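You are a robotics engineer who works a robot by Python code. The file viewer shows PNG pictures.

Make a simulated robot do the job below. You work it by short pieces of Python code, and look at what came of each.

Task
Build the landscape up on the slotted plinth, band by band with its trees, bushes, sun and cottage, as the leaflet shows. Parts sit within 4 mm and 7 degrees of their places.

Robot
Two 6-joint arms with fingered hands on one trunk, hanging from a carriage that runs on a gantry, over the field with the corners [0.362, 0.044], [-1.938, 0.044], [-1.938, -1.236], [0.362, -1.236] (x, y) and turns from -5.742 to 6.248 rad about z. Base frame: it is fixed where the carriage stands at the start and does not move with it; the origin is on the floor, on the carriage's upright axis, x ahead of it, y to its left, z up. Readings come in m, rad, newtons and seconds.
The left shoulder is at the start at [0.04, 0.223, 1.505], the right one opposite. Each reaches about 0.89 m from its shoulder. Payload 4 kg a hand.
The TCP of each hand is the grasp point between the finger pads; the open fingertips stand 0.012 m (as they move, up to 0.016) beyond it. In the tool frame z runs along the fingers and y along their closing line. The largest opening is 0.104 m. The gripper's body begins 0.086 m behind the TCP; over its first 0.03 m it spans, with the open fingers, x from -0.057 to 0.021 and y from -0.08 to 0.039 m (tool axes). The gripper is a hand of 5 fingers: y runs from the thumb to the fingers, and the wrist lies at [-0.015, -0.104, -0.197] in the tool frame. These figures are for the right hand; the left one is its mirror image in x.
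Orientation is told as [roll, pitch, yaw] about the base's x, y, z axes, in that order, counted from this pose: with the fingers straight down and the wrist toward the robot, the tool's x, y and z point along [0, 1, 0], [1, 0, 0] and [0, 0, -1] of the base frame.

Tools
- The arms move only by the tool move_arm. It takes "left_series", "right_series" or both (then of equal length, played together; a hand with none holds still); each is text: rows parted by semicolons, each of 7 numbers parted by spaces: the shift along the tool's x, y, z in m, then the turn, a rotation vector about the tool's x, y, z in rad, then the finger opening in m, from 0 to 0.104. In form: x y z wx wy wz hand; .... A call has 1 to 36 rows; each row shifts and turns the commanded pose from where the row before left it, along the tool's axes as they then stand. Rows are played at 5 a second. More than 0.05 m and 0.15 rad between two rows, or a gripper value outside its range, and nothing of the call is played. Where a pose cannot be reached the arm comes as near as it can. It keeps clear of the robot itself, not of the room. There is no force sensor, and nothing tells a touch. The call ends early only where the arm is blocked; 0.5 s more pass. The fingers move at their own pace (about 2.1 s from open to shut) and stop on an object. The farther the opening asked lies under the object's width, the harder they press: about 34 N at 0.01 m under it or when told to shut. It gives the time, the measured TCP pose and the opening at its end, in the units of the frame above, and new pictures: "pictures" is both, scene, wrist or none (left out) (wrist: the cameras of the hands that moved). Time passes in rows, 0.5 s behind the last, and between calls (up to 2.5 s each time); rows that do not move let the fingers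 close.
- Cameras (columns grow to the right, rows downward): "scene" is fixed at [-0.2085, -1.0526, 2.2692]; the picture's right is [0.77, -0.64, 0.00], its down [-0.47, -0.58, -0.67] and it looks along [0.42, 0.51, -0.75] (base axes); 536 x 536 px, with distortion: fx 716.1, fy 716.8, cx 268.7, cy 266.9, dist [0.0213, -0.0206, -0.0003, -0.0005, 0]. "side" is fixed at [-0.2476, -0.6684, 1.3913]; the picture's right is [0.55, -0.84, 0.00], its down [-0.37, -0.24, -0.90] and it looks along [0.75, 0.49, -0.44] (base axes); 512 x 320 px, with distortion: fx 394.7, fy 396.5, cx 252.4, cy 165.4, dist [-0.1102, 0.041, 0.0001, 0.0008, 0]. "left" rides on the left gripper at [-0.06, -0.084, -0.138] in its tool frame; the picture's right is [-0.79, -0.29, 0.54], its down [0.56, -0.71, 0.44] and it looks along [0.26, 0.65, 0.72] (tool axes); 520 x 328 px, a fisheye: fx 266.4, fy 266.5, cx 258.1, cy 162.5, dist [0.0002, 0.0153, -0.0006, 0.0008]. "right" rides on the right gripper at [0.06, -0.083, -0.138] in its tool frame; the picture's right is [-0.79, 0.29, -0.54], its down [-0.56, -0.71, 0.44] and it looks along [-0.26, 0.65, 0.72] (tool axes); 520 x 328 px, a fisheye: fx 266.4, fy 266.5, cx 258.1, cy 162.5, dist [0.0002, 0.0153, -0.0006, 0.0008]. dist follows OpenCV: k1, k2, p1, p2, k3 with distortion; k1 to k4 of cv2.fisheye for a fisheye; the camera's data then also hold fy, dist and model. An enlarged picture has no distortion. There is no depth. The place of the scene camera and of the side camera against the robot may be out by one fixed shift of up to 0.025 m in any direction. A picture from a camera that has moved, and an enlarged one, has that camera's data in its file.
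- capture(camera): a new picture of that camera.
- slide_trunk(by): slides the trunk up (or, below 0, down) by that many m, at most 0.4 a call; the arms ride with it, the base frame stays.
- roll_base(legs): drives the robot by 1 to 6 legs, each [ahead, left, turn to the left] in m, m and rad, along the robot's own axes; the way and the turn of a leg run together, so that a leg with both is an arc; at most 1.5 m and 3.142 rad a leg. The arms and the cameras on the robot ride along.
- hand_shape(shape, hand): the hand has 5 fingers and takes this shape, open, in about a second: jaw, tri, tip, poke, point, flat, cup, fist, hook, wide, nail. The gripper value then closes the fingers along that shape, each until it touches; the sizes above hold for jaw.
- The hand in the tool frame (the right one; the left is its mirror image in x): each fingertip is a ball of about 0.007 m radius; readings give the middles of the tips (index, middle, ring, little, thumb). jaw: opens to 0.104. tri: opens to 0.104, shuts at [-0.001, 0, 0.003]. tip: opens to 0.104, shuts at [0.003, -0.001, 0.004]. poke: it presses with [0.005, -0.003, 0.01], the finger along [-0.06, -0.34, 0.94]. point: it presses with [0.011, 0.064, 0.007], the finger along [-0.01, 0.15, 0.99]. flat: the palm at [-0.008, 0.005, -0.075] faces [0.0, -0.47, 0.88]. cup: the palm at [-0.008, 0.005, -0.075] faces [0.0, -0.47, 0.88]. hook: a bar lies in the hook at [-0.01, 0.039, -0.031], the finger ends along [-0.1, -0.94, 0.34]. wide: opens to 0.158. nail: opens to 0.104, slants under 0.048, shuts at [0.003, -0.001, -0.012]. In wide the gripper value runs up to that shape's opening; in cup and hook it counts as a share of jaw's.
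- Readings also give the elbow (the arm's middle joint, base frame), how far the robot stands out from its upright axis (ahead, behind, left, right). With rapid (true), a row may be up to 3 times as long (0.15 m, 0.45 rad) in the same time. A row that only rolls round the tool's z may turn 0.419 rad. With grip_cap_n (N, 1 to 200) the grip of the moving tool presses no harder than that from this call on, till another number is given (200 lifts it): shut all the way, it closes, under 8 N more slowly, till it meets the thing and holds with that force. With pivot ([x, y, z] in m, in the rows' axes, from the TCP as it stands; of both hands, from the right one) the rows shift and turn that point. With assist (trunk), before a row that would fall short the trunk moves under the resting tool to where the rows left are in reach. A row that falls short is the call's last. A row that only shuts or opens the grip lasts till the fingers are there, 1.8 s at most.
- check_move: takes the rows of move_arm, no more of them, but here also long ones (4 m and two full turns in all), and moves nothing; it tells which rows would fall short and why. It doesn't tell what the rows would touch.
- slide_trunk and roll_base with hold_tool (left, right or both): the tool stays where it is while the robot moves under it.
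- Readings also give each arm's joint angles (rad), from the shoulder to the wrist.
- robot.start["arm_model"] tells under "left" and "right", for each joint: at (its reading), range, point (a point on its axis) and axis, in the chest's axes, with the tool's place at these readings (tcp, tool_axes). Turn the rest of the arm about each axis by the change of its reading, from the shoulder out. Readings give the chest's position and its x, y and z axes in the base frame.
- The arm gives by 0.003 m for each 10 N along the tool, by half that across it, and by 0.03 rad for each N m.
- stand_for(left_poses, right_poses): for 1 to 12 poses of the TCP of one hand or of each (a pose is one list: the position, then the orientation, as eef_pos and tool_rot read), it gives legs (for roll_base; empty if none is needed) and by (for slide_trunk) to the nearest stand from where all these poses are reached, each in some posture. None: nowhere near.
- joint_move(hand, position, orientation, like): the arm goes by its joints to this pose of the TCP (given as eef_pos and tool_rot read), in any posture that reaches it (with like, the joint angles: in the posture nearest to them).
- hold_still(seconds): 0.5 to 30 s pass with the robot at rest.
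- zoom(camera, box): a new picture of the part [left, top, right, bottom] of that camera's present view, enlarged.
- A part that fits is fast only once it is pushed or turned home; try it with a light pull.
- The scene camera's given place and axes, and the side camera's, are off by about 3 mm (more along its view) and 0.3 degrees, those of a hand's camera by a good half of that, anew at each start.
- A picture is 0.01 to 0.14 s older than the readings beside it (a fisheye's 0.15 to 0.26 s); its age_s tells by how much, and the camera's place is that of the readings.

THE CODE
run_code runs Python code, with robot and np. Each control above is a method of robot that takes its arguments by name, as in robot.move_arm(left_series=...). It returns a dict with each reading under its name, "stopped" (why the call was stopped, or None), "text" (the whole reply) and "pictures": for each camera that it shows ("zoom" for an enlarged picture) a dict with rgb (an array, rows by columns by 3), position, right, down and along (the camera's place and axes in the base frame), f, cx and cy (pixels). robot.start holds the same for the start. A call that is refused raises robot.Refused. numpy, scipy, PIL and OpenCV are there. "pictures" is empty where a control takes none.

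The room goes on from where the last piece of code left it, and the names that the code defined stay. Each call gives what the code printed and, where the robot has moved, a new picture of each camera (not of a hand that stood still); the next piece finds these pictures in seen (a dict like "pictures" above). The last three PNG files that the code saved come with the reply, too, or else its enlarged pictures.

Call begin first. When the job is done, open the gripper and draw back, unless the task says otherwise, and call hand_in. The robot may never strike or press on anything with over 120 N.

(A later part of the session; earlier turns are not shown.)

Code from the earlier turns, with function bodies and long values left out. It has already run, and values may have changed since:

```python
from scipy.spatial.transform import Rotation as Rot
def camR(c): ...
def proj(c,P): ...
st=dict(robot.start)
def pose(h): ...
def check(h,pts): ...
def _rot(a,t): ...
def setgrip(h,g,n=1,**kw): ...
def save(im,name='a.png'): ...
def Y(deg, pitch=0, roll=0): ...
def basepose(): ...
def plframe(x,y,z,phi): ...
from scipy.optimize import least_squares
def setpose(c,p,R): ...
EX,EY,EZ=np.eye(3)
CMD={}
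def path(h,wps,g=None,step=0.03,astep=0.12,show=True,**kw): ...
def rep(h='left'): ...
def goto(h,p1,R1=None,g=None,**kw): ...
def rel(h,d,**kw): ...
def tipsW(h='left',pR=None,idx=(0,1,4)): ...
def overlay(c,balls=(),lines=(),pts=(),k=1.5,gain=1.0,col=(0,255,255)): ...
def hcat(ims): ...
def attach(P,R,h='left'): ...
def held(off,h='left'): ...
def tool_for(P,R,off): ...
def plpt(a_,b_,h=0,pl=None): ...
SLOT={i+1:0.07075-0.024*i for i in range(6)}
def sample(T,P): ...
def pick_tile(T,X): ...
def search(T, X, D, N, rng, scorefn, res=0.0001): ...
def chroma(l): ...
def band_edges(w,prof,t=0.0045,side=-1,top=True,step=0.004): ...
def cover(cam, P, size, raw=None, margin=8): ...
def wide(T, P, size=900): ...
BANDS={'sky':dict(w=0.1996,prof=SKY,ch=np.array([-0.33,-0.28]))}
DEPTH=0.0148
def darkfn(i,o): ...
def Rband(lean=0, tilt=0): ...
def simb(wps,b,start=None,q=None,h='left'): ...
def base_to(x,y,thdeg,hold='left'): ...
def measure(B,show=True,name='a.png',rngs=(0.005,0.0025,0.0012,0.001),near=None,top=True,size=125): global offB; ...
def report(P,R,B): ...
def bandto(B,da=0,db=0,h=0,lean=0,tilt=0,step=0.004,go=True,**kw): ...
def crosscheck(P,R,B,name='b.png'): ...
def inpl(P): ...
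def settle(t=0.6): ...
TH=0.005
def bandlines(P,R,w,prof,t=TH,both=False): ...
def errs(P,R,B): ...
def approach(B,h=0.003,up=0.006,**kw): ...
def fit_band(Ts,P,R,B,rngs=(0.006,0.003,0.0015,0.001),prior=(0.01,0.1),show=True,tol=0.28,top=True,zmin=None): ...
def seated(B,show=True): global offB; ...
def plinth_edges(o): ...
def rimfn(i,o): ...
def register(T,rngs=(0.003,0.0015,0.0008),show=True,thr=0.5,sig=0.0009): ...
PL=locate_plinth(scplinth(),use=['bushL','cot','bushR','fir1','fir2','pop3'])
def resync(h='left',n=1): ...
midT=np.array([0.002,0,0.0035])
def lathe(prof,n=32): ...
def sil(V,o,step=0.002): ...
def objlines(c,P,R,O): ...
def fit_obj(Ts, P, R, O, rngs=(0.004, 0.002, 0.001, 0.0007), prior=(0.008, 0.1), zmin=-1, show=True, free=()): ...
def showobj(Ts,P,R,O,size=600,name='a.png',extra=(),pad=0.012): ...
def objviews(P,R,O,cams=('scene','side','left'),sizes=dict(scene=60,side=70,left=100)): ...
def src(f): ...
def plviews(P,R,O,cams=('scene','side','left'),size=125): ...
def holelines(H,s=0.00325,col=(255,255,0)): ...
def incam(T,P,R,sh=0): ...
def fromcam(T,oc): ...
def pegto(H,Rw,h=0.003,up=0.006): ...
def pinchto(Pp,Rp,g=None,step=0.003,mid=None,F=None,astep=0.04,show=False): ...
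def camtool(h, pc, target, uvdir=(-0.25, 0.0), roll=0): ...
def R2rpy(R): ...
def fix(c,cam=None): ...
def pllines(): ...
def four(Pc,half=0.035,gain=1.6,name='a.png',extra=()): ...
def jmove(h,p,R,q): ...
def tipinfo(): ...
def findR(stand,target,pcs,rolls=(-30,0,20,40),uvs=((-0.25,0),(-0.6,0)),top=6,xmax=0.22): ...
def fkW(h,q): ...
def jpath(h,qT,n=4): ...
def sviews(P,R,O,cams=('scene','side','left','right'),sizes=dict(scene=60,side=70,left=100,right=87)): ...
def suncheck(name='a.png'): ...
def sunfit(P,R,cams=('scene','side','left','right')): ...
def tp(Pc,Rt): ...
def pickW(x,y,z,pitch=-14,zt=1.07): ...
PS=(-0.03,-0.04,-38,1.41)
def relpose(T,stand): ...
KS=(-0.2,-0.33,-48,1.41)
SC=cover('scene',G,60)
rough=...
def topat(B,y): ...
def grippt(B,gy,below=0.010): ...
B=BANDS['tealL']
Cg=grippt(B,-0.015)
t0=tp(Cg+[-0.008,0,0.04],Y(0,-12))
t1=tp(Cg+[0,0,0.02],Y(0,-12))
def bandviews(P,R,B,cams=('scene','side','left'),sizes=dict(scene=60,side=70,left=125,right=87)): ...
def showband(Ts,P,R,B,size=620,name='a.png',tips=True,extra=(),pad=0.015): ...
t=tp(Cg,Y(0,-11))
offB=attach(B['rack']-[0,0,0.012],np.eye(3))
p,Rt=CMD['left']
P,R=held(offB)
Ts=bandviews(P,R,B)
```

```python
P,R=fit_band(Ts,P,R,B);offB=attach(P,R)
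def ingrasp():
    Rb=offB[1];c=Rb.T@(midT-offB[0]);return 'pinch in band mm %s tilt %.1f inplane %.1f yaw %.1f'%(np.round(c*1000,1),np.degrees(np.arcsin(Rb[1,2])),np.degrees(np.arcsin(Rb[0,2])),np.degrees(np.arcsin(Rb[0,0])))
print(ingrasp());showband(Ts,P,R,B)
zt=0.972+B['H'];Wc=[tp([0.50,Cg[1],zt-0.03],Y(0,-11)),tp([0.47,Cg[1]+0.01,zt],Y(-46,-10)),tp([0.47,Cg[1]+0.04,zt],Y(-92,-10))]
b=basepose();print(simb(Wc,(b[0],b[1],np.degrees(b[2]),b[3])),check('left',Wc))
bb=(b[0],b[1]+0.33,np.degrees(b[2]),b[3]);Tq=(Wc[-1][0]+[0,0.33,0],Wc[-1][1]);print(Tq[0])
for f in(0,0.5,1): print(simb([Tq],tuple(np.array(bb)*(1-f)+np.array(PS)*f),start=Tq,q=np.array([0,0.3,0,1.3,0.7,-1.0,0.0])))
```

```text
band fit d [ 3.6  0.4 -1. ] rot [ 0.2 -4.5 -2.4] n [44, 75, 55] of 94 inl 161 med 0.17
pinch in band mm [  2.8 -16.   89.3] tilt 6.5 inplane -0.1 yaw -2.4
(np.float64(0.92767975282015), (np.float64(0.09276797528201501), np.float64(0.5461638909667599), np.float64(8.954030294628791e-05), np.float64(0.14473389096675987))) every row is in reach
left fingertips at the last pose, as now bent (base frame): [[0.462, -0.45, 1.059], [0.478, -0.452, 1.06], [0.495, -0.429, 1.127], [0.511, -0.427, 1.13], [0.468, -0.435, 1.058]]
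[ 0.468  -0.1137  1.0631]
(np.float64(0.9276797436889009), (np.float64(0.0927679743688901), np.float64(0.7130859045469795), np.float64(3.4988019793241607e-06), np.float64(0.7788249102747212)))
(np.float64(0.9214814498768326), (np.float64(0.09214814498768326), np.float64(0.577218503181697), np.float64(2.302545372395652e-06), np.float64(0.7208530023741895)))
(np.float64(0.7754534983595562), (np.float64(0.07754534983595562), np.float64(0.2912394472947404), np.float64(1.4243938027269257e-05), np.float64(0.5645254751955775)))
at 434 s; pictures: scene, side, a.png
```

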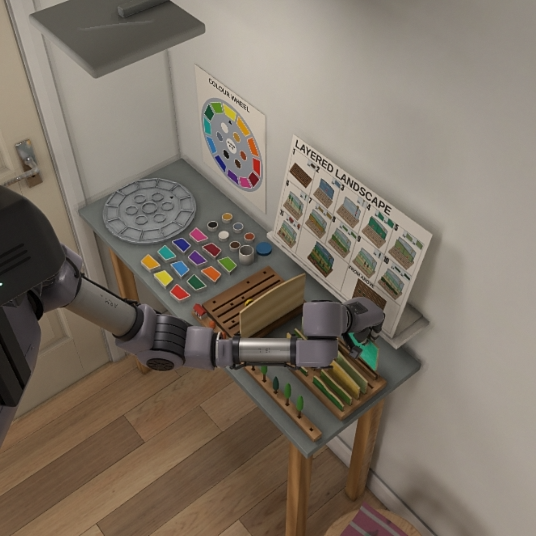

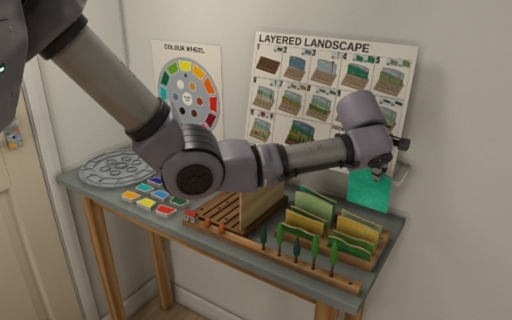

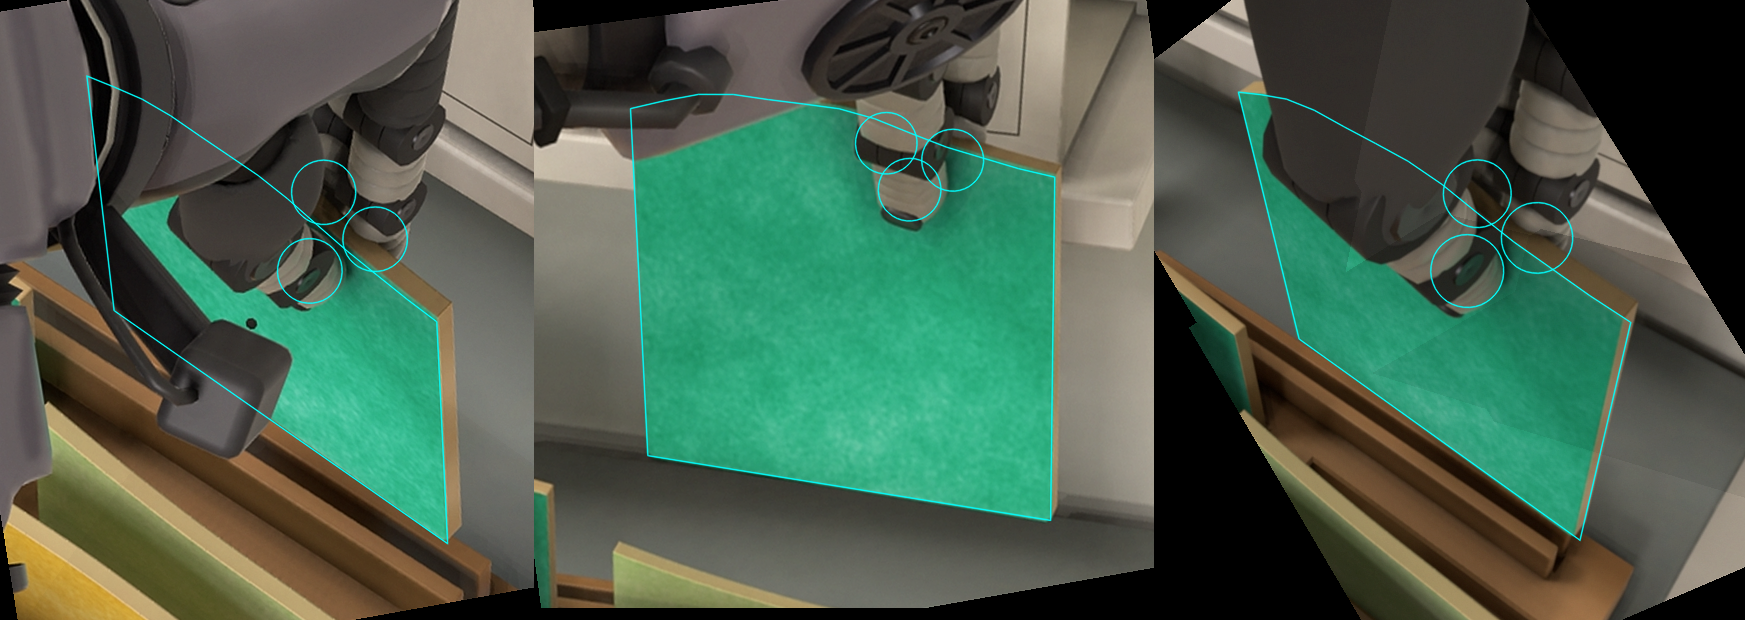

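```python
def carry(B,ytarget=-0.11):
    zt=0.972+B['H'];y0=CMD['left'][0][1];x0=min(CMD['left'][0][0],0.50)
    Wc=[tp([x0,y0,zt-0.03],Y(0,-11)),tp([0.47,y0+0.01,zt],Y(-46,-10)),tp([0.47,y0+0.04,zt],Y(-92,-10))]
    path('left',Wc,step=0.025,astep=0.1)
    b=basepose();dy=min(ytarget-CMD['left'][0][1],0.04-b[1]);base_to(b[0],b[1]+dy,np.degrees(b[2]),hold=None)
    if abs(CMD['left'][0][1]-ytarget)>0.01: goto('left',[0.47,ytarget,CMD['left'][0][2]])
    rel('left',[0,0,-0.04],show=False)
    base_to(PS[0],PS[1],PS[2],hold='left');settle();resync()
carry(B);print(st['left_fingertips'],np.round(st['left_joint angles'],2))
```

```text
left at [ 0.4685 -0.4441  1.0618] meas-cmd [ 0.5  2.5 -1.3] [-0.25  0.12 -0.15] open 0.0
base [ -0.216   0.003 -47.862   1.413] left [0.4699, -0.1154, 1.0606] [-0.002, -0.177, -1.606]
base [ -0.029  -0.042 -38.047   1.412] left [0.4719, -0.1168, 1.0203] [-0.003, -0.175, -1.603]
[[-0.0067, 0.0048, 0.0049], [0.0094, 0.0075, 0.0043], [0.0265, -0.0051, -0.0668], [0.043, -0.0072, -0.07], [0.0002, -0.0088, 0.0036]] [-0.02  0.48  0.    2.12  1.03 -1.36 -0.59]
at 447 s; pictures: scene, right, left, side
```

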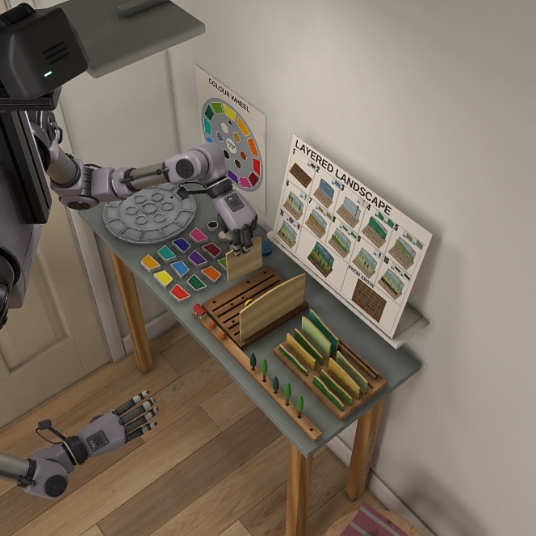

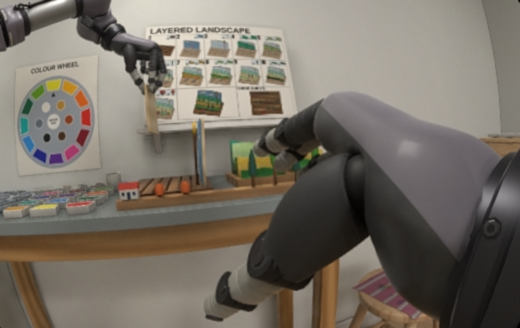

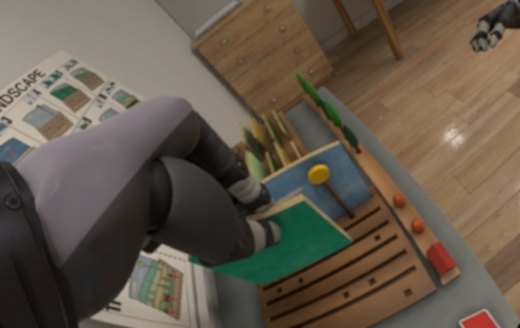

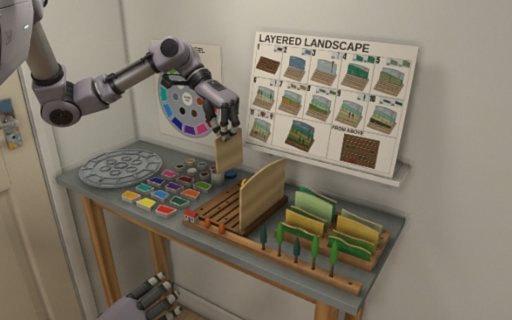

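```python
t0=bandto(B,da=0.012,db=-0.03,h=0.05,lean=7,go=False);t1=bandto(B,da=0.006,db=-0.012,h=0.012,lean=9,go=False)
path('left',[(t0[0],t0[1],None,0.02),(t1[0],t1[1],None,0.008)],astep=0.06);settle()
P,R=measure(B);print(ingrasp())
def rview(P,R,B,name='b.png',size=800,hs=0.15):
    bb=SLOT[B['slot']];G=np.array([plpt(0.05,bb+d_,h_) for d_ in(-0.05,0.045) for h_ in(-0.012,hs)])
    T=cover('right',G,87);W=wide(T,G,size);save(hcat([overlay(W,k=1,gain=1.5),overlay(W,lines=pllines()+[(l,(255,0,255)) for l in bandlines(P,R,B['w'],B['prof'],both=True)],k=1,gain=1.5)]),name);return T,W
TR,W=rview(P,R,B,size=1000)
```

```text
left at [ 0.5213 -0.169   0.9229] meas-cmd [-1.4  0.2 -2.1] [-0.12 -0.23  0.33] open 0.0
cam reg d [-0.9  0.2  0.4] [-0.01  0.06 -0.06] n 225 inl 209 med 0.1
band fit d [-2.5 -2.3 -3.2] rot [ 0.2  1.4 -0.5] n [76] of 94 inl 74 med 0.04
  lower corners (a, b-slot, h) mm: far [-91.6  -9.2   7.6] near [  7.9 -10.1  10. ] lean 8.8 tilt -1.4
pinch in band mm [  0.8 -16.   92.4] tilt 6.8 inplane 1.4 yaw -2.7
at 451 s; pictures: scene, left, side, a.png, b.png
```

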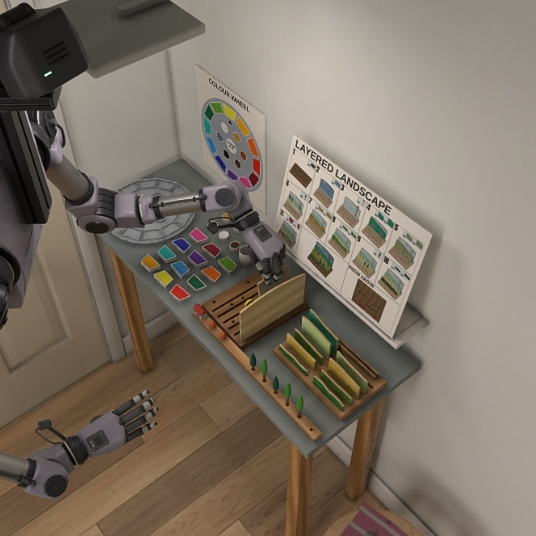

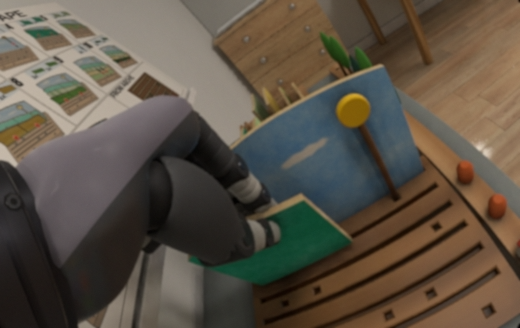

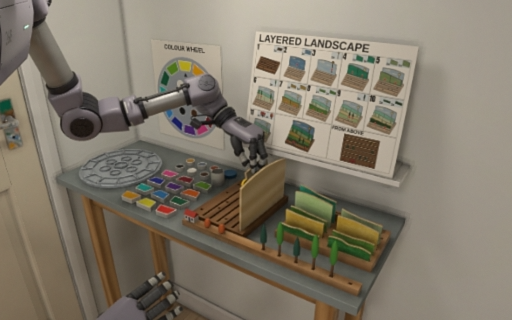

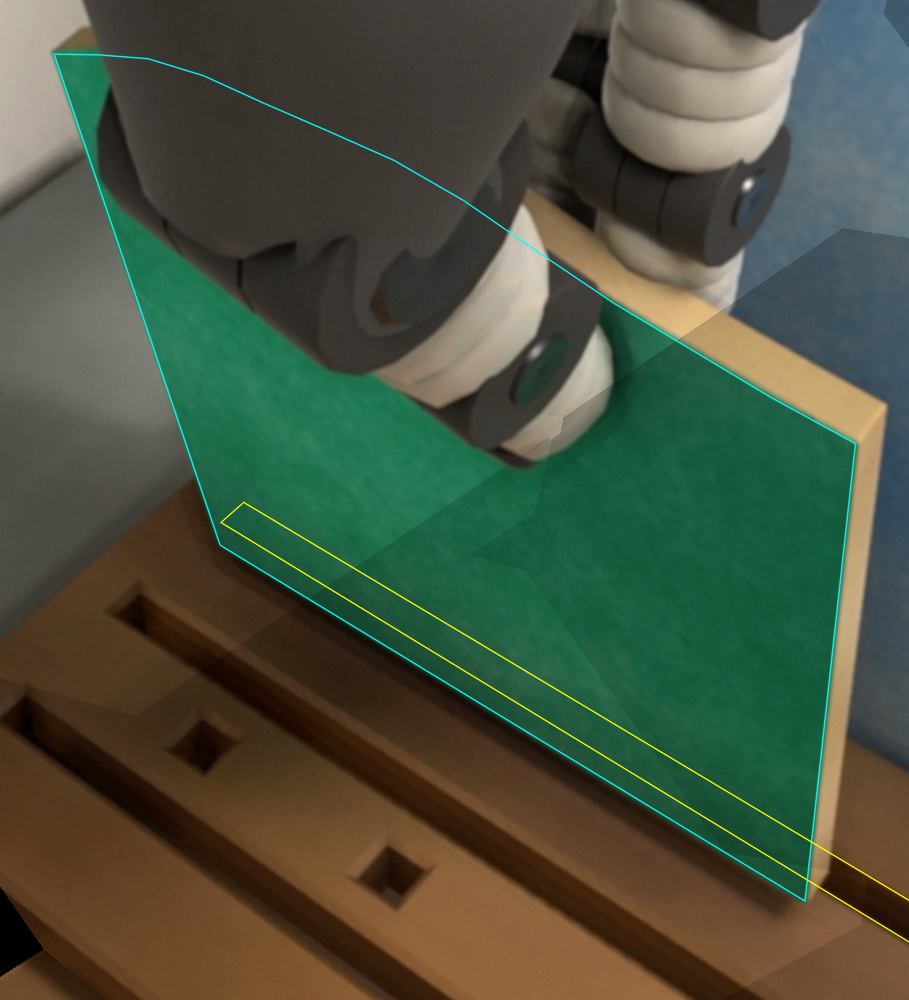

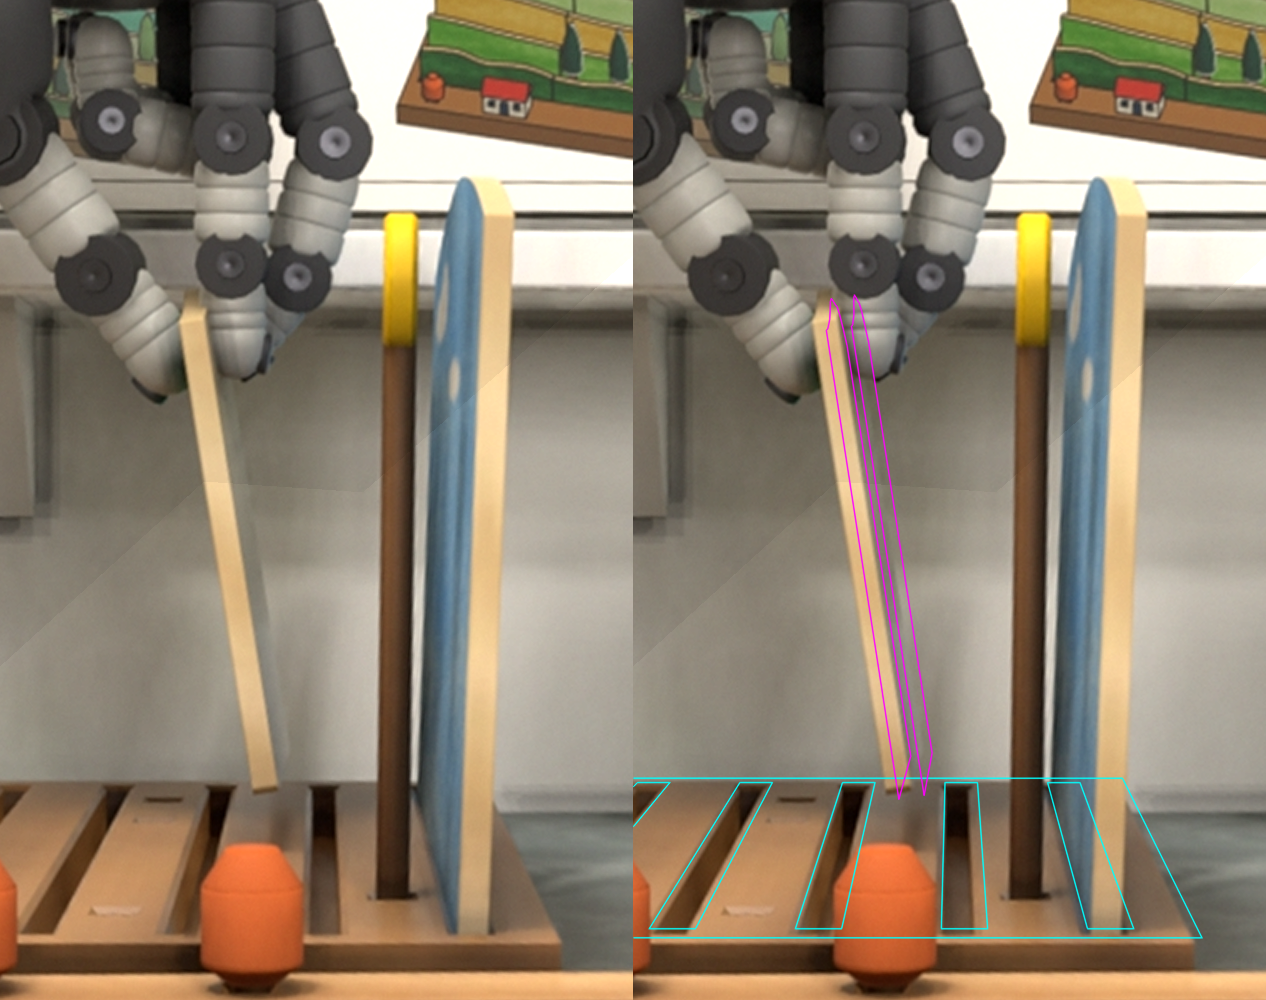

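```python
def registerR(T,show=True,rngs=(0.003,0.0015,0.0008)):
    p0,R0_=np.array(T[0]['position']),camR(T[0]);R=R0_;X,D,N,K=plinth_edges(p0);O_,A_,B_=plframe(*PL)
    k=(K==0)&(np.abs(D@A_)>0.9)&(np.min(np.abs(((X-O_)@B_)[:,None]-np.array(list(SLOT.values()))),1)<0.004);X,D,N,K=X[k],D[k],N[k],K[k]
    bs=np.arange(-0.08,0.0801,0.004);Xr=np.array([plpt(sg*0.11,b_) for sg in(1,-1) for b_ in bs]);X=np.r_[X,Xr];D=np.r_[D,[B_]*len(Xr)];N=np.r_[N,[EZ]*len(Xr)];K=np.r_[K,[1]*len(bs),[2]*len(bs)]
    fns={0:darkfn,1:lambda i,o:(o.mean(-1)-i.mean(-1))*2,2:lambda i,o:(chroma(i)-chroma(o)).sum(-1)*2}
    for rng in rngs:
        Tn=[setpose(c,p0,R) for c in T];Q=X.copy();sc_=np.zeros(len(X))
        for kk,fn in fns.items(): m=K==kk;Q[m],sc_[m]=search(Tn,X[m],D[m],N[m],rng,fn,res=0.00015)
        k=sc_>0.25;v=(Q[k]-p0)@R;v/=np.linalg.norm(v,axis=1)[:,None];fs=max(0.0003,rng/3)
        def res(x):
            Rn=Rot.from_rotvec(x).as_matrix()@R0_;m=np.cross(v@Rn.T,D[k]);m/=np.linalg.norm(m,axis=1)[:,None];e=((X[k]-p0)*m).sum(1)
            return np.r_[np.sign(e)*fs*np.sqrt(np.log1p((e/fs)**2))/0.0006,x/0.004],e
        s=least_squares(lambda x:res(x)[0],Rot.from_matrix(R@R0_.T).as_rotvec(),x_scale=0.003);R=Rot.from_rotvec(s.x).as_matrix()@R0_
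    f=res(s.x)[1]*1000
    if show: print('right reg',np.round(np.degrees(s.x),2),'n',[int((K[k]==j).sum()) for j in range(3)],'inl',int((abs(f)<0.3).sum()),'med',round(float(np.median(abs(f))),2))
    return [setpose(c,p0,R) for c in T]
TR2=registerR(TR)
def end_edges(B):
    X=[];D=[];N=[];w=B['w'];Ht=DEPTH+B['prof'][-1]/1000
    for z in np.arange(0.002,Ht-0.003,0.002):
        for sx in(-1,1): X.append((sx*TH/2,-w/2,z));D.append((0,0,1));N.append((sx,0,0))
    for x in(-0.001,-0.0005,0,0.0005,0.001): X.append((x,-w/2,0));D.append((1,0,0));N.append((0,0,-1))
    return np.array(X,float),np.array(D,float),np.array(N,float)
WOOD=np.array([0.18,0.33])
def woodfn(i,o):
    g=np.sqrt(((chroma(i)-chroma(o))**2).sum(-1)+0.3*(i.mean(-1)-o.mean(-1))**2);return g*np.clip((0.22-np.linalg.norm(chroma(i)-WOOD,axis=-1))/0.1,0,1)*(i.mean(-1)>o.mean(-1)-0.15)
X,D,N=end_edges(B);print(np.median(chroma(sample(TR2,P+(X*[0,1,1]+[-0.001,0,0.002])@R.T)),0))
Q,sc_=search(TR2,P+X@R.T,D@R.T,N@R.T,0.003,woodfn,res=0.00015);L=(Q-P)@R;print(np.round((L-X)[::7]*1000,2),np.round(sc_[::7],2),np.round((L-X)[-5:]*1000,2))
```

```text
right reg [-0.15 -0.1  -0.12] n [168, 23, 23] inl 185 med 0.11
[0.1669 0.3011]
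[[-0.65 -0.03 -0.  ]
 [-0.71 -0.02  0.  ]
 [-0.92 -0.04 -0.  ]
 [-0.8  -0.03  0.  ]
 [-0.99 -0.04  0.  ]
 [-0.85 -0.03 -0.  ]
 [-1.07 -0.05  0.  ]
 [-0.93 -0.03 -0.  ]
 [-1.12 -0.05 -0.  ]
 [-1.03 -0.03 -0.  ]
 [-1.24 -0.05 -0.  ]
 [-1.07 -0.04 -0.  ]
 [-1.43 -0.06 -0.  ]
 [-0.    0.29  3.06]] [0.12 0.21 0.16 0.21 0.15 0.21 0.17 0.21 0.21 0.19 0.24 0.22 0.61 0.  ] [[-0.    0.29  3.06]
 [-0.    0.29  3.06]
 [ 0.    0.29  3.06]
 [-0.    0.29  3.06]
 [ 0.    0.29  3.06]]
at 451 s; pictures: none, as the robot has not moved
```

```python
def fit2(TL,TR,P,R,B,rngs=(0.005,0.0025,0.0012,0.001),prior=(0.01,0.1),free=False,tol=0.28,show=True,zmin=None,sigR=0.0004):
    X,D,N=band_edges(B['w'],B['prof']);XR,DR,NR=end_edges(B);P0,R0_=P.copy(),R.copy();zmin=PL[2]+0.0005 if zmin is None else zmin
    k=(P+X@R.T)[:,2]>zmin;X,D,N=X[k],D[k],N[k];k=(P+XR@R.T)[:,2]>zmin;XR,DR,NR=XR[k],DR[k],NR[k]
    gy,gz=np.meshgrid(np.linspace(-0.4,0.4,12)*B['w'],np.linspace(0.35,0.9,6)*(DEPTH+min(B['prof'])/1000));inn=np.c_[np.full(gy.size,-TH/2),gy.ravel(),gz.ravel()]
    ex=np.zeros(5)
    def mod(X,N,ex): return X*[1,1+ex[0]/B['w'],1]+np.outer((N[:,2]>0.3)*1.0,[0,0,ex[1]])
    for rng in rngs:
        ch=chroma(sample(TL,P+inn@R.T));ch=ch[np.isfinite(ch[:,0])];ch=ch[np.linalg.norm(ch-B['ch'],axis=1)<B.get('chtol',0.45)];ref=np.median(ch,0);B['ref']=ref
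        def fn(i,o):
            di=np.linalg.norm(chroma(i)-ref,axis=-1);g=np.sqrt(((chroma(i)-chroma(o))**2).sum(-1)+0.25*(i.mean(-1)-o.mean(-1))**2)
            return g*np.clip((tol*1.6-di)/(tol*0.6),0,1)
        obs=[];Q,sc_=search(TL,P+mod(X,N,ex)@R.T,D@R.T,N@R.T,rng,fn);k=sc_>0.12;v=Q[k]-TL[0]['position'];obs.append((TL[0]['position'],v/np.linalg.norm(v,axis=1)[:,None],X[k],D[k],N[k],0.0003));B['last']=[Q[k]]
        if TR is not None and rng<0.004:
            Q,sc_=search(TR,P+XR@R.T,DR@R.T,NR@R.T,min(rng*1.2,0.0024),woodfn,res=0.00015);k=sc_>0.1;v=Q[k]-TR[0]['position']
            if k.sum()>3: obs.append((TR[0]['position'],v/np.linalg.norm(v,axis=1)[:,None],XR[k],DR[k],NR[k],sigR));B['last'].append(Q[k])
        def res(x):
            Rn=Rot.from_rotvec(x[3:6]).as_matrix()@R0_;r=[]
            for j,(o,v,Xl,Dl,Nl,sg) in enumerate(obs):
                m=np.cross(v,Dl@Rn.T);m/=np.linalg.norm(m,axis=1)[:,None];r.append(((P0+x[:3]+mod(Xl,Nl,x[6:])@Rn.T-o-(x[8:11] if j==0 else 0))*m).sum(1)/sg)
            fs=max(1,rng/0.0012);e=np.concatenate(r);e=np.sign(e)*fs*np.sqrt(np.log1p((e/fs)**2))
            return np.concatenate([e,x[:3]/prior[0],x[3:6]/prior[1],x[6:8]/(0.003 if free else 0.00001),x[8:11]/0.00002])
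        s=least_squares(res,np.r_[P-P0,Rot.from_matrix(R@R0_.T).as_rotvec(),ex],x_scale=[0.001]*3+[0.01]*3+[0.001]*5);P=P0+s.x[:3];R=Rot.from_rotvec(s.x[3:6]).as_matrix()@R0_;ex=s.x[6:]
    n0=len(obs[0][1]);f=np.abs(s.fun[:-11])
    if show: print('fit2 d',np.round(s.x[:3]*1000,1),'rot',np.round(np.degrees(s.x[3:6]),1),'n',[len(o[1]) for o in obs],'med',round(float(np.median(f[:n0]))*0.3,2),round(float(np.median(f[n0:]))*sigR*1000,2) if len(obs)>1 else None,('dw,dH %s'%np.round(ex[:2]*1000,2)) if free else '')
    B['ex']=ex;return P,R
for fr in(False,True):
    P2,R2=fit2(B['T'],TR2,P,R,B,rngs=(0.003,0.002,0.0012,0.001),free=fr);report(P2,R2,B)
```

```text
fit2 d [-0.5  0.8  1.4] rot [-0.2  0.  -0.3] n [76, 95] med 0.08 0.1 
  lower corners (a, b-slot, h) mm: far [-91.1  -9.7   9. ] near [  8.4 -11.1  11.4] lean 9.0 tilt -1.4
fit2 d [-1.2  1.7  3.1] rot [-0.2 -0.1  0.4] n [74, 95] med 0.05 0.1 dw,dH [-2.17 -1.54]
  lower corners (a, b-slot, h) mm: far [-90.3 -11.2  10.8] near [  9.2 -11.4  13.1] lean 9.0 tilt -1.3
at 451 s; pictures: none, as the robot has not moved
```

```python
def measure(B,show=True,rngs=(0.005,0.0025,0.0012,0.001),useR=True,size=125,prior=(0.01,0.1),hs=None):
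    global offB
    P,R=held(offB);L=bandlines(P,R,B['w'],B['prof'])[0];bb=SLOT[B['slot']];a0=B['a']
    G=np.array([plpt(a_,b_) for a_ in(-0.1,0,0.1) for b_ in(-0.075,0.0,0.075)])
    raw=robot.capture(camera='left')['pictures']['left'];uv=proj(fix(dict(raw,cam='left')),G)
    T=cover('left',np.vstack([L,G[uv[:,0]>200]]),size,raw=raw);T,q_=register(T,show=False)
    hs=hs or topat(B,0)+0.05;GR=np.array([plpt(0.05,bb+d_,h_) for d_ in(-0.04,0.04) for h_ in(-0.01,hs)])
    TR=None
    if useR: TR=registerR(cover('right',np.vstack([GR,G]),87),show=False)
    P,R=fit2(T,TR,P,R,B,rngs=rngs,prior=prior);offB=attach(P,R);report(P,R,B);print('  ',ingrasp(),'hand pitch %.1f'%np.degrees(np.arcsin(pose('left')[1][2,1])))
    if show:
        Ls=bandlines(P,R,B['w'],B['prof'],both=True);L=Ls[1] if False else Ls[0]
        S=np.array([plpt(a_,bb+d_,-0.0015) for a_,d_ in[(-0.1003,0.00275),(0.1003,0.00275),(0.1003,-0.00275),(-0.1003,-0.00275),(-0.1003,0.00275)]])
        W=wide(T,np.vstack([L,plpt(a0-B['w']/2-0.005,bb-0.015),plpt(a0+B['w']/2+0.01,bb-0.015),plpt(a0+B['w']/2+0.01,bb+0.015)]),800);ims=[overlay(W,lines=[L,(S,(255,255,0))],k=1,gain=1.35)]
        if useR:
            E=np.array([P+R@[sx*TH/2,-B['w']/2,z] for sx,z in[(-1,topat(B,-1)),(-1,0),(1,0),(1,topat(B,-1))]])
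            ims.append(overlay(wide(TR,GR,900),lines=[(E,(255,0,255))],k=1,gain=1.5))
        save(hcat(ims))
    B['TL'],B['TR']=T,TR
    return P,R
P,R=measure(B)
```

```text
fit2 d [-0.4  0.7  1.3] rot [-0.2  0.  -0.3] n [76, 95] med 0.08 0.1 
  lower corners (a, b-slot, h) mm: far [-91.1  -9.7   8.9] near [  8.4 -11.   11.4] lean 9.0 tilt -1.4
   pinch in band mm [  1.7 -15.6  91. ] tilt 6.6 inplane 1.4 yaw -3.0 hand pitch 15.6
at 451 s; pictures: a.png
```

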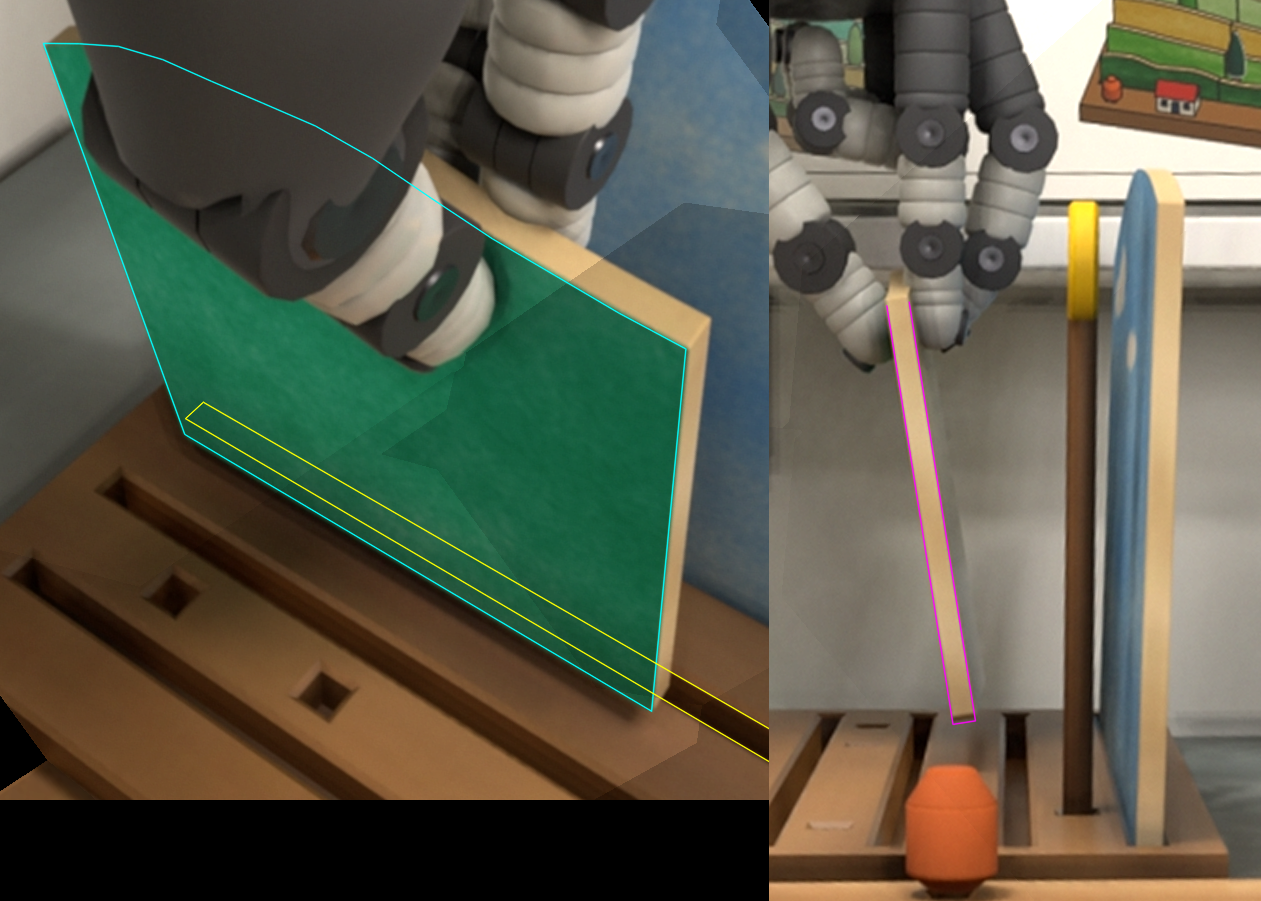

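```python
def lineup(B,da,lean,h=0.003,tol=0.0006,tola=0.0015,n=4,db=0.0,tilt=0):
    for i in range(n):
        approach(B,h=h,da=da,db=db,lean=lean,tilt=tilt);P,R=measure(B,rngs=(0.004,0.002,0.0012,0.001));e=errs(P,R,B)
        if max(abs(e[1]-db),abs(e[2]-db))<tol and abs(e[0]-da)<tola and abs(np.degrees(np.arcsin(R[2,1]))-tilt)<0.6: break
    return P,R
P,R=lineup(B,0.003,9.5)
```

```text
fit2 d [ 2.  -1.2  0.8] rot [-0.7 -1.4 -0.7] n [74, 89] med 0.04 0.05 
  lower corners (a, b-slot, h) mm: far [-98.9   1.8   5. ] near [0.5 0.5 2.5] lean 10.2 tilt 1.4
   pinch in band mm [  1.8 -15.6  90.8] tilt 5.8 inplane 0.2 yaw -4.0 hand pitch 15.9
fit2 d [ 0.5 -0.5  0.4] rot [-0.3 -0.   0.1] n [71, 90] med 0.04 0.04 
  lower corners (a, b-slot, h) mm: far [-97.4   0.4   3.4] near [2.1 0.5 3.3] lean 9.8 tilt 0.0
   pinch in band mm [  1.7 -16.   90.5] tilt 5.6 inplane 0.2 yaw -3.9 hand pitch 15.4
at 455 s; pictures: scene, left, side, a.png
```

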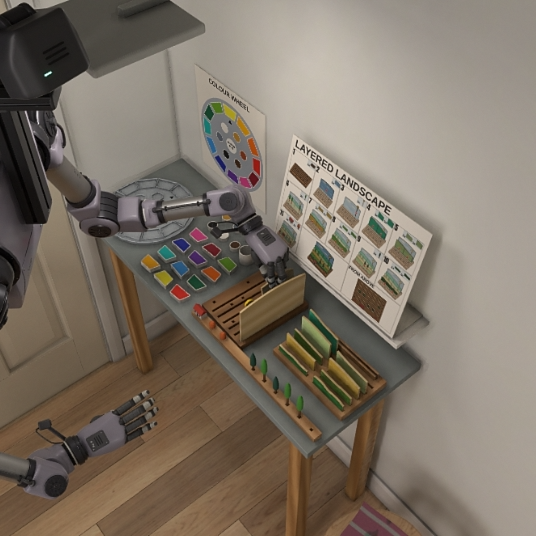

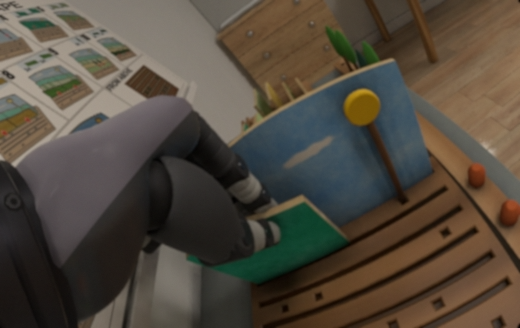

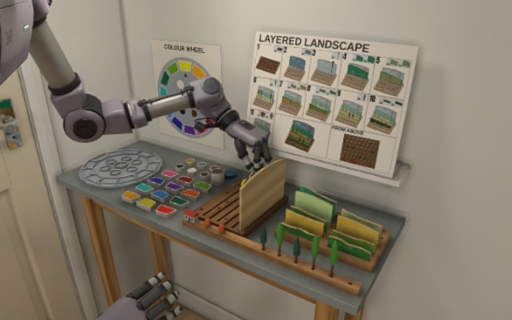

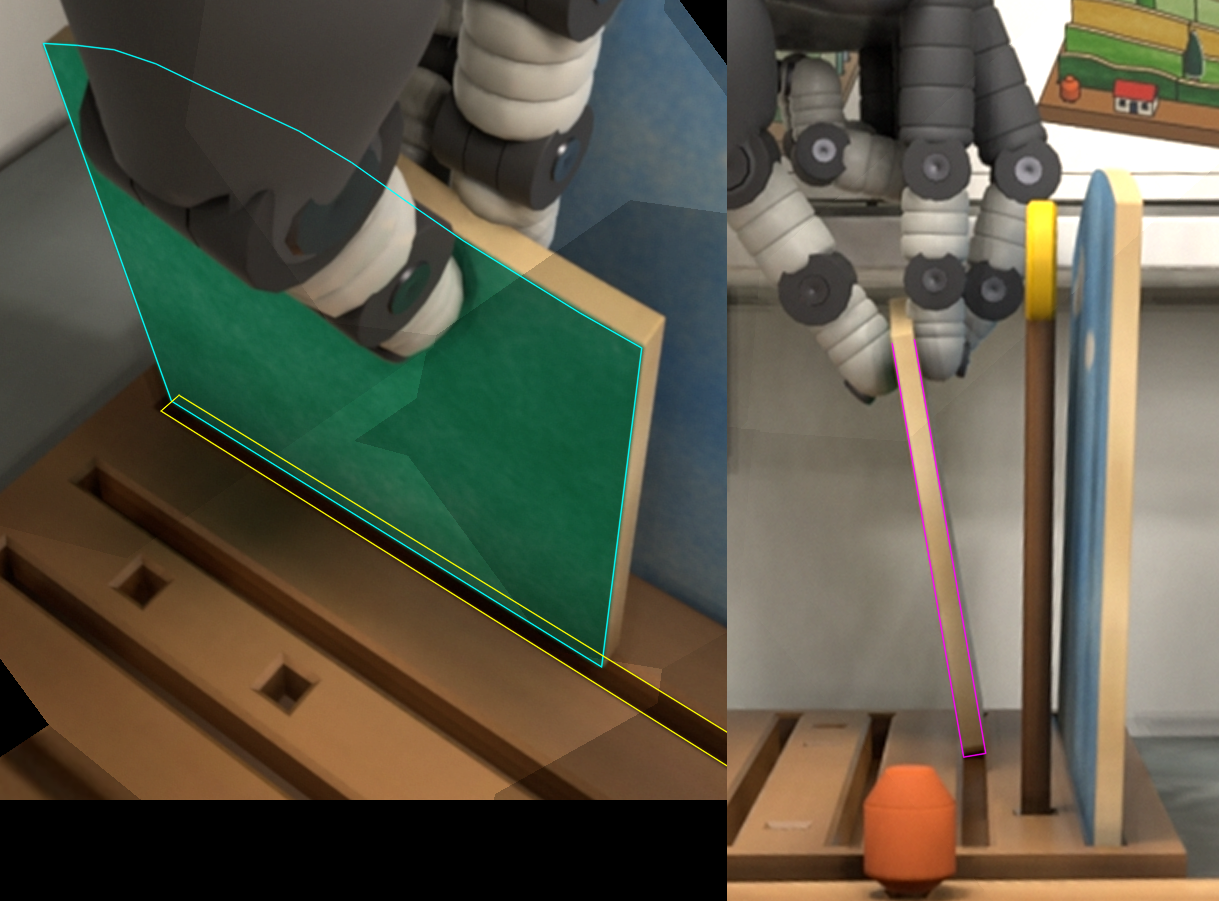

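```python
bandto(B,da=0.0025,db=0.0002,h=-0.0035,lean=9.3,step=0.002);settle();P,R=measure(B,rngs=(0.003,0.002,0.0012,0.001));rep('left')
```

```text
fit2 d [-1.4 -0.5  0.8] rot [-0.   0.1 -0.4] n [47, 86] med 0.05 0.05 
  lower corners (a, b-slot, h) mm: far [-96.1   1.1  -2.8] near [ 3.4  0.5 -2.6] lean 9.3 tilt -0.1
   pinch in band mm [  1.1 -14.9  89.8] tilt 5.6 inplane 0.4 yaw -4.2 hand pitch 15.1
left at [ 0.5243 -0.1801  0.9109] meas-cmd [-1.6 -0.3  0.4] [-0.22 -0.22  0.11] open 0.0
at 457 s; pictures: scene, left, side, a.png
```

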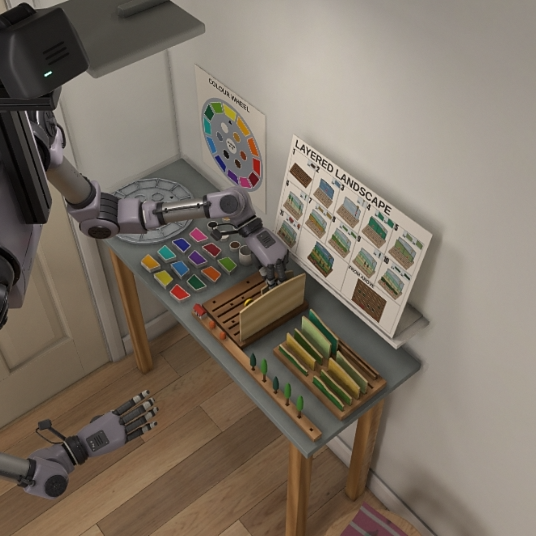

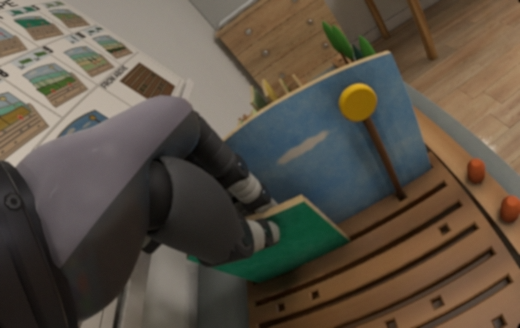

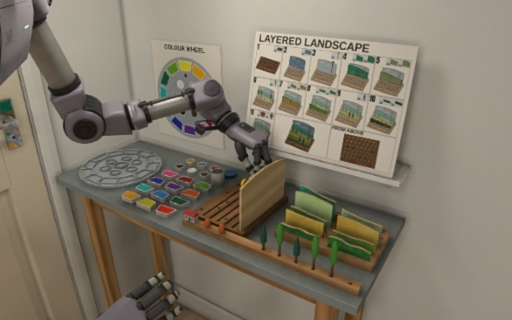

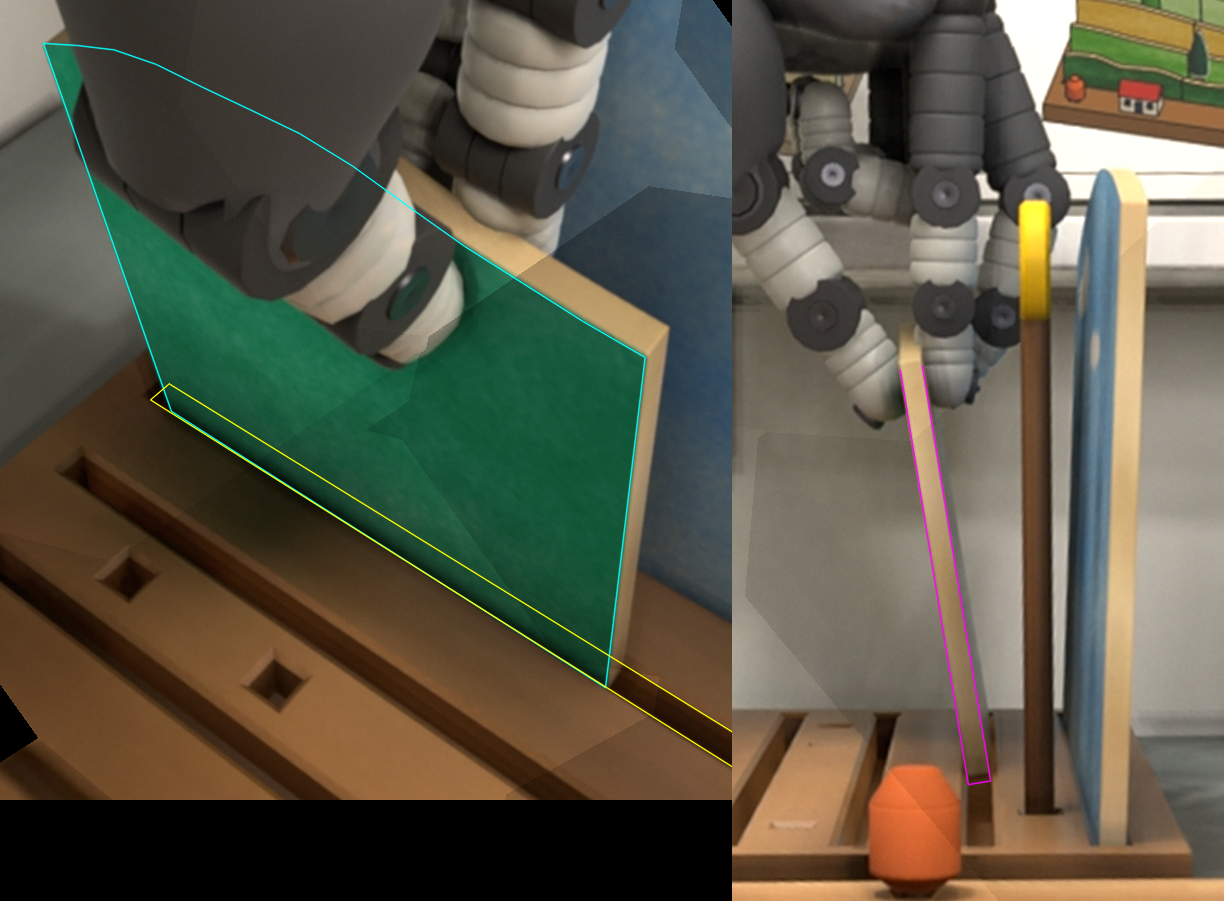

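```python
def handpitch(): return np.degrees(np.arcsin(CMD['left'][1][2,1]))
def rollto(B,steps,da,**kw):
    # steps: (band lean, hand pitch, h); the pinch point stays put on the band while the finger tips roll on its faces
    global offB
    O_,A_,B_=plframe(*PL);cb=offB[1].T@(midT-offB[0]);cb[0]=0;ct=offB[0]+offB[1]@cb
    Rt0=tool_for(np.zeros(3),Rband(),offB)[1];p0=np.degrees(np.arcsin(Rt0[2,1]));W=[]
    for lean,th,h in steps:
        Rb=Rband(lean);Pb=plpt(B['a']+da,SLOT[B['slot']],h);Rt=_rot(A_,np.radians(th-p0))@Rt0;W.append((Pb+Rb@cb-Rt@ct,Rt,None,0.002))
    path('left',W,astep=0.035,show=False,**kw);offB=attach(Pb,Rb);settle()
rollto(B,[(8,20,-0.0045),(5.5,26,-0.006)],0.003,grip_cap_n=4);P,R=measure(B,rngs=(0.004,0.002,0.0012,0.001));rep('left');print(st['left_fingertips'])
```

```text
fit2 d [-1.  -1.  -0.3] rot [-0.8  1.6 -0.2] n [52, 84] med 0.06 0.05 
  lower corners (a, b-slot, h) mm: far [-95.9   1.2  -7.6] near [ 3.5  0.9 -4.9] lean 6.3 tilt -1.6
   pinch in band mm [  1.4 -16.4  90. ] tilt 19.7 inplane 0.9 yaw -4.2 hand pitch 26.0
left at [ 0.5274 -0.1835  0.9071] meas-cmd [ 1.1  0.9 -0.8] [-0.   -0.24 -0.09] open 0.0
[[-0.0064, 0.0062, 0.0052], [0.0099, 0.0086, 0.0053], [0.027, -0.0059, -0.0616], [0.0417, -0.0072, -0.0688], [0.0004, -0.009, 0.0031]]
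at 459 s; pictures: scene, left, side, a.png
```

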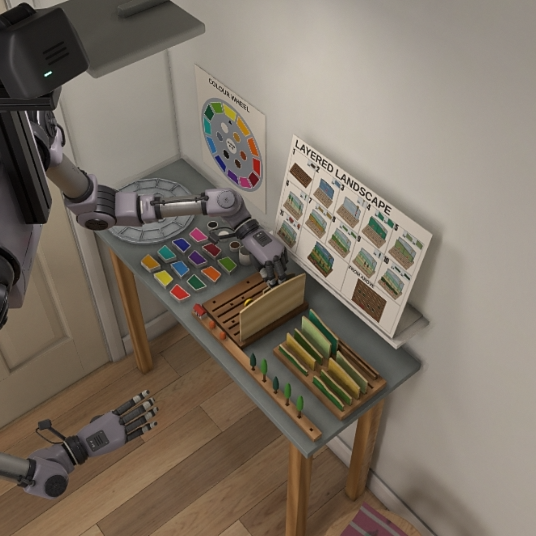

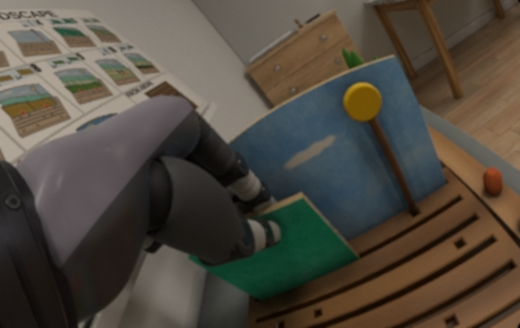

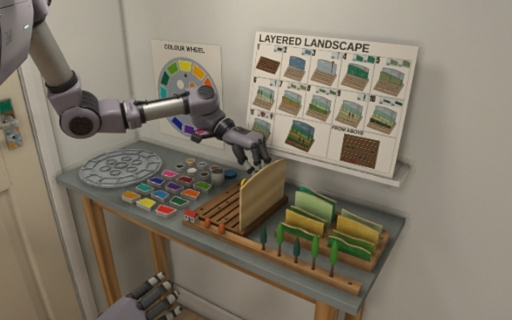

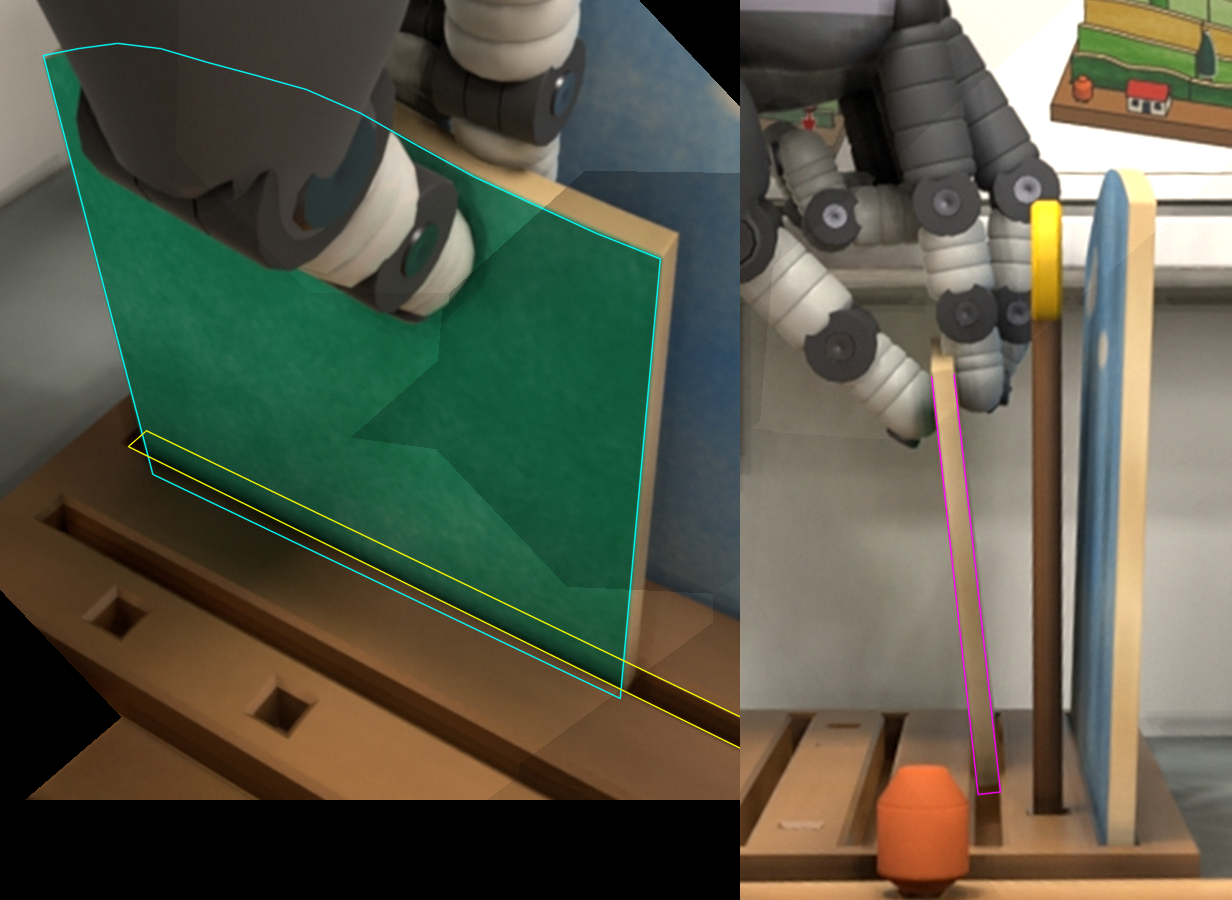

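```python
rollto(B,[(3,28,-0.009),(1.2,29,-0.0118)],0.002);P,R=measure(B,rngs=(0.004,0.002,0.0012,0.001));rep('left')
```

```text
fit2 d [-1.5 -0.6  0.4] rot [-0.2  0.3  0. ] n [47, 78] med 0.05 0.08 
  lower corners (a, b-slot, h) mm: far [-96.5   0.7 -11.7] near [  3.    0.7 -11.2] lean 1.4 tilt -0.3
   pinch in band mm [  1.1 -15.3  89.8] tilt 27.6 inplane 0.6 yaw -4.3 hand pitch 28.8
left at [ 0.5239 -0.1914  0.9036] meas-cmd [-1.6 -0.1  1.2] [ 0.17 -0.29  0.07] open 0.0
at 461 s; pictures: scene, left, side, a.png
```

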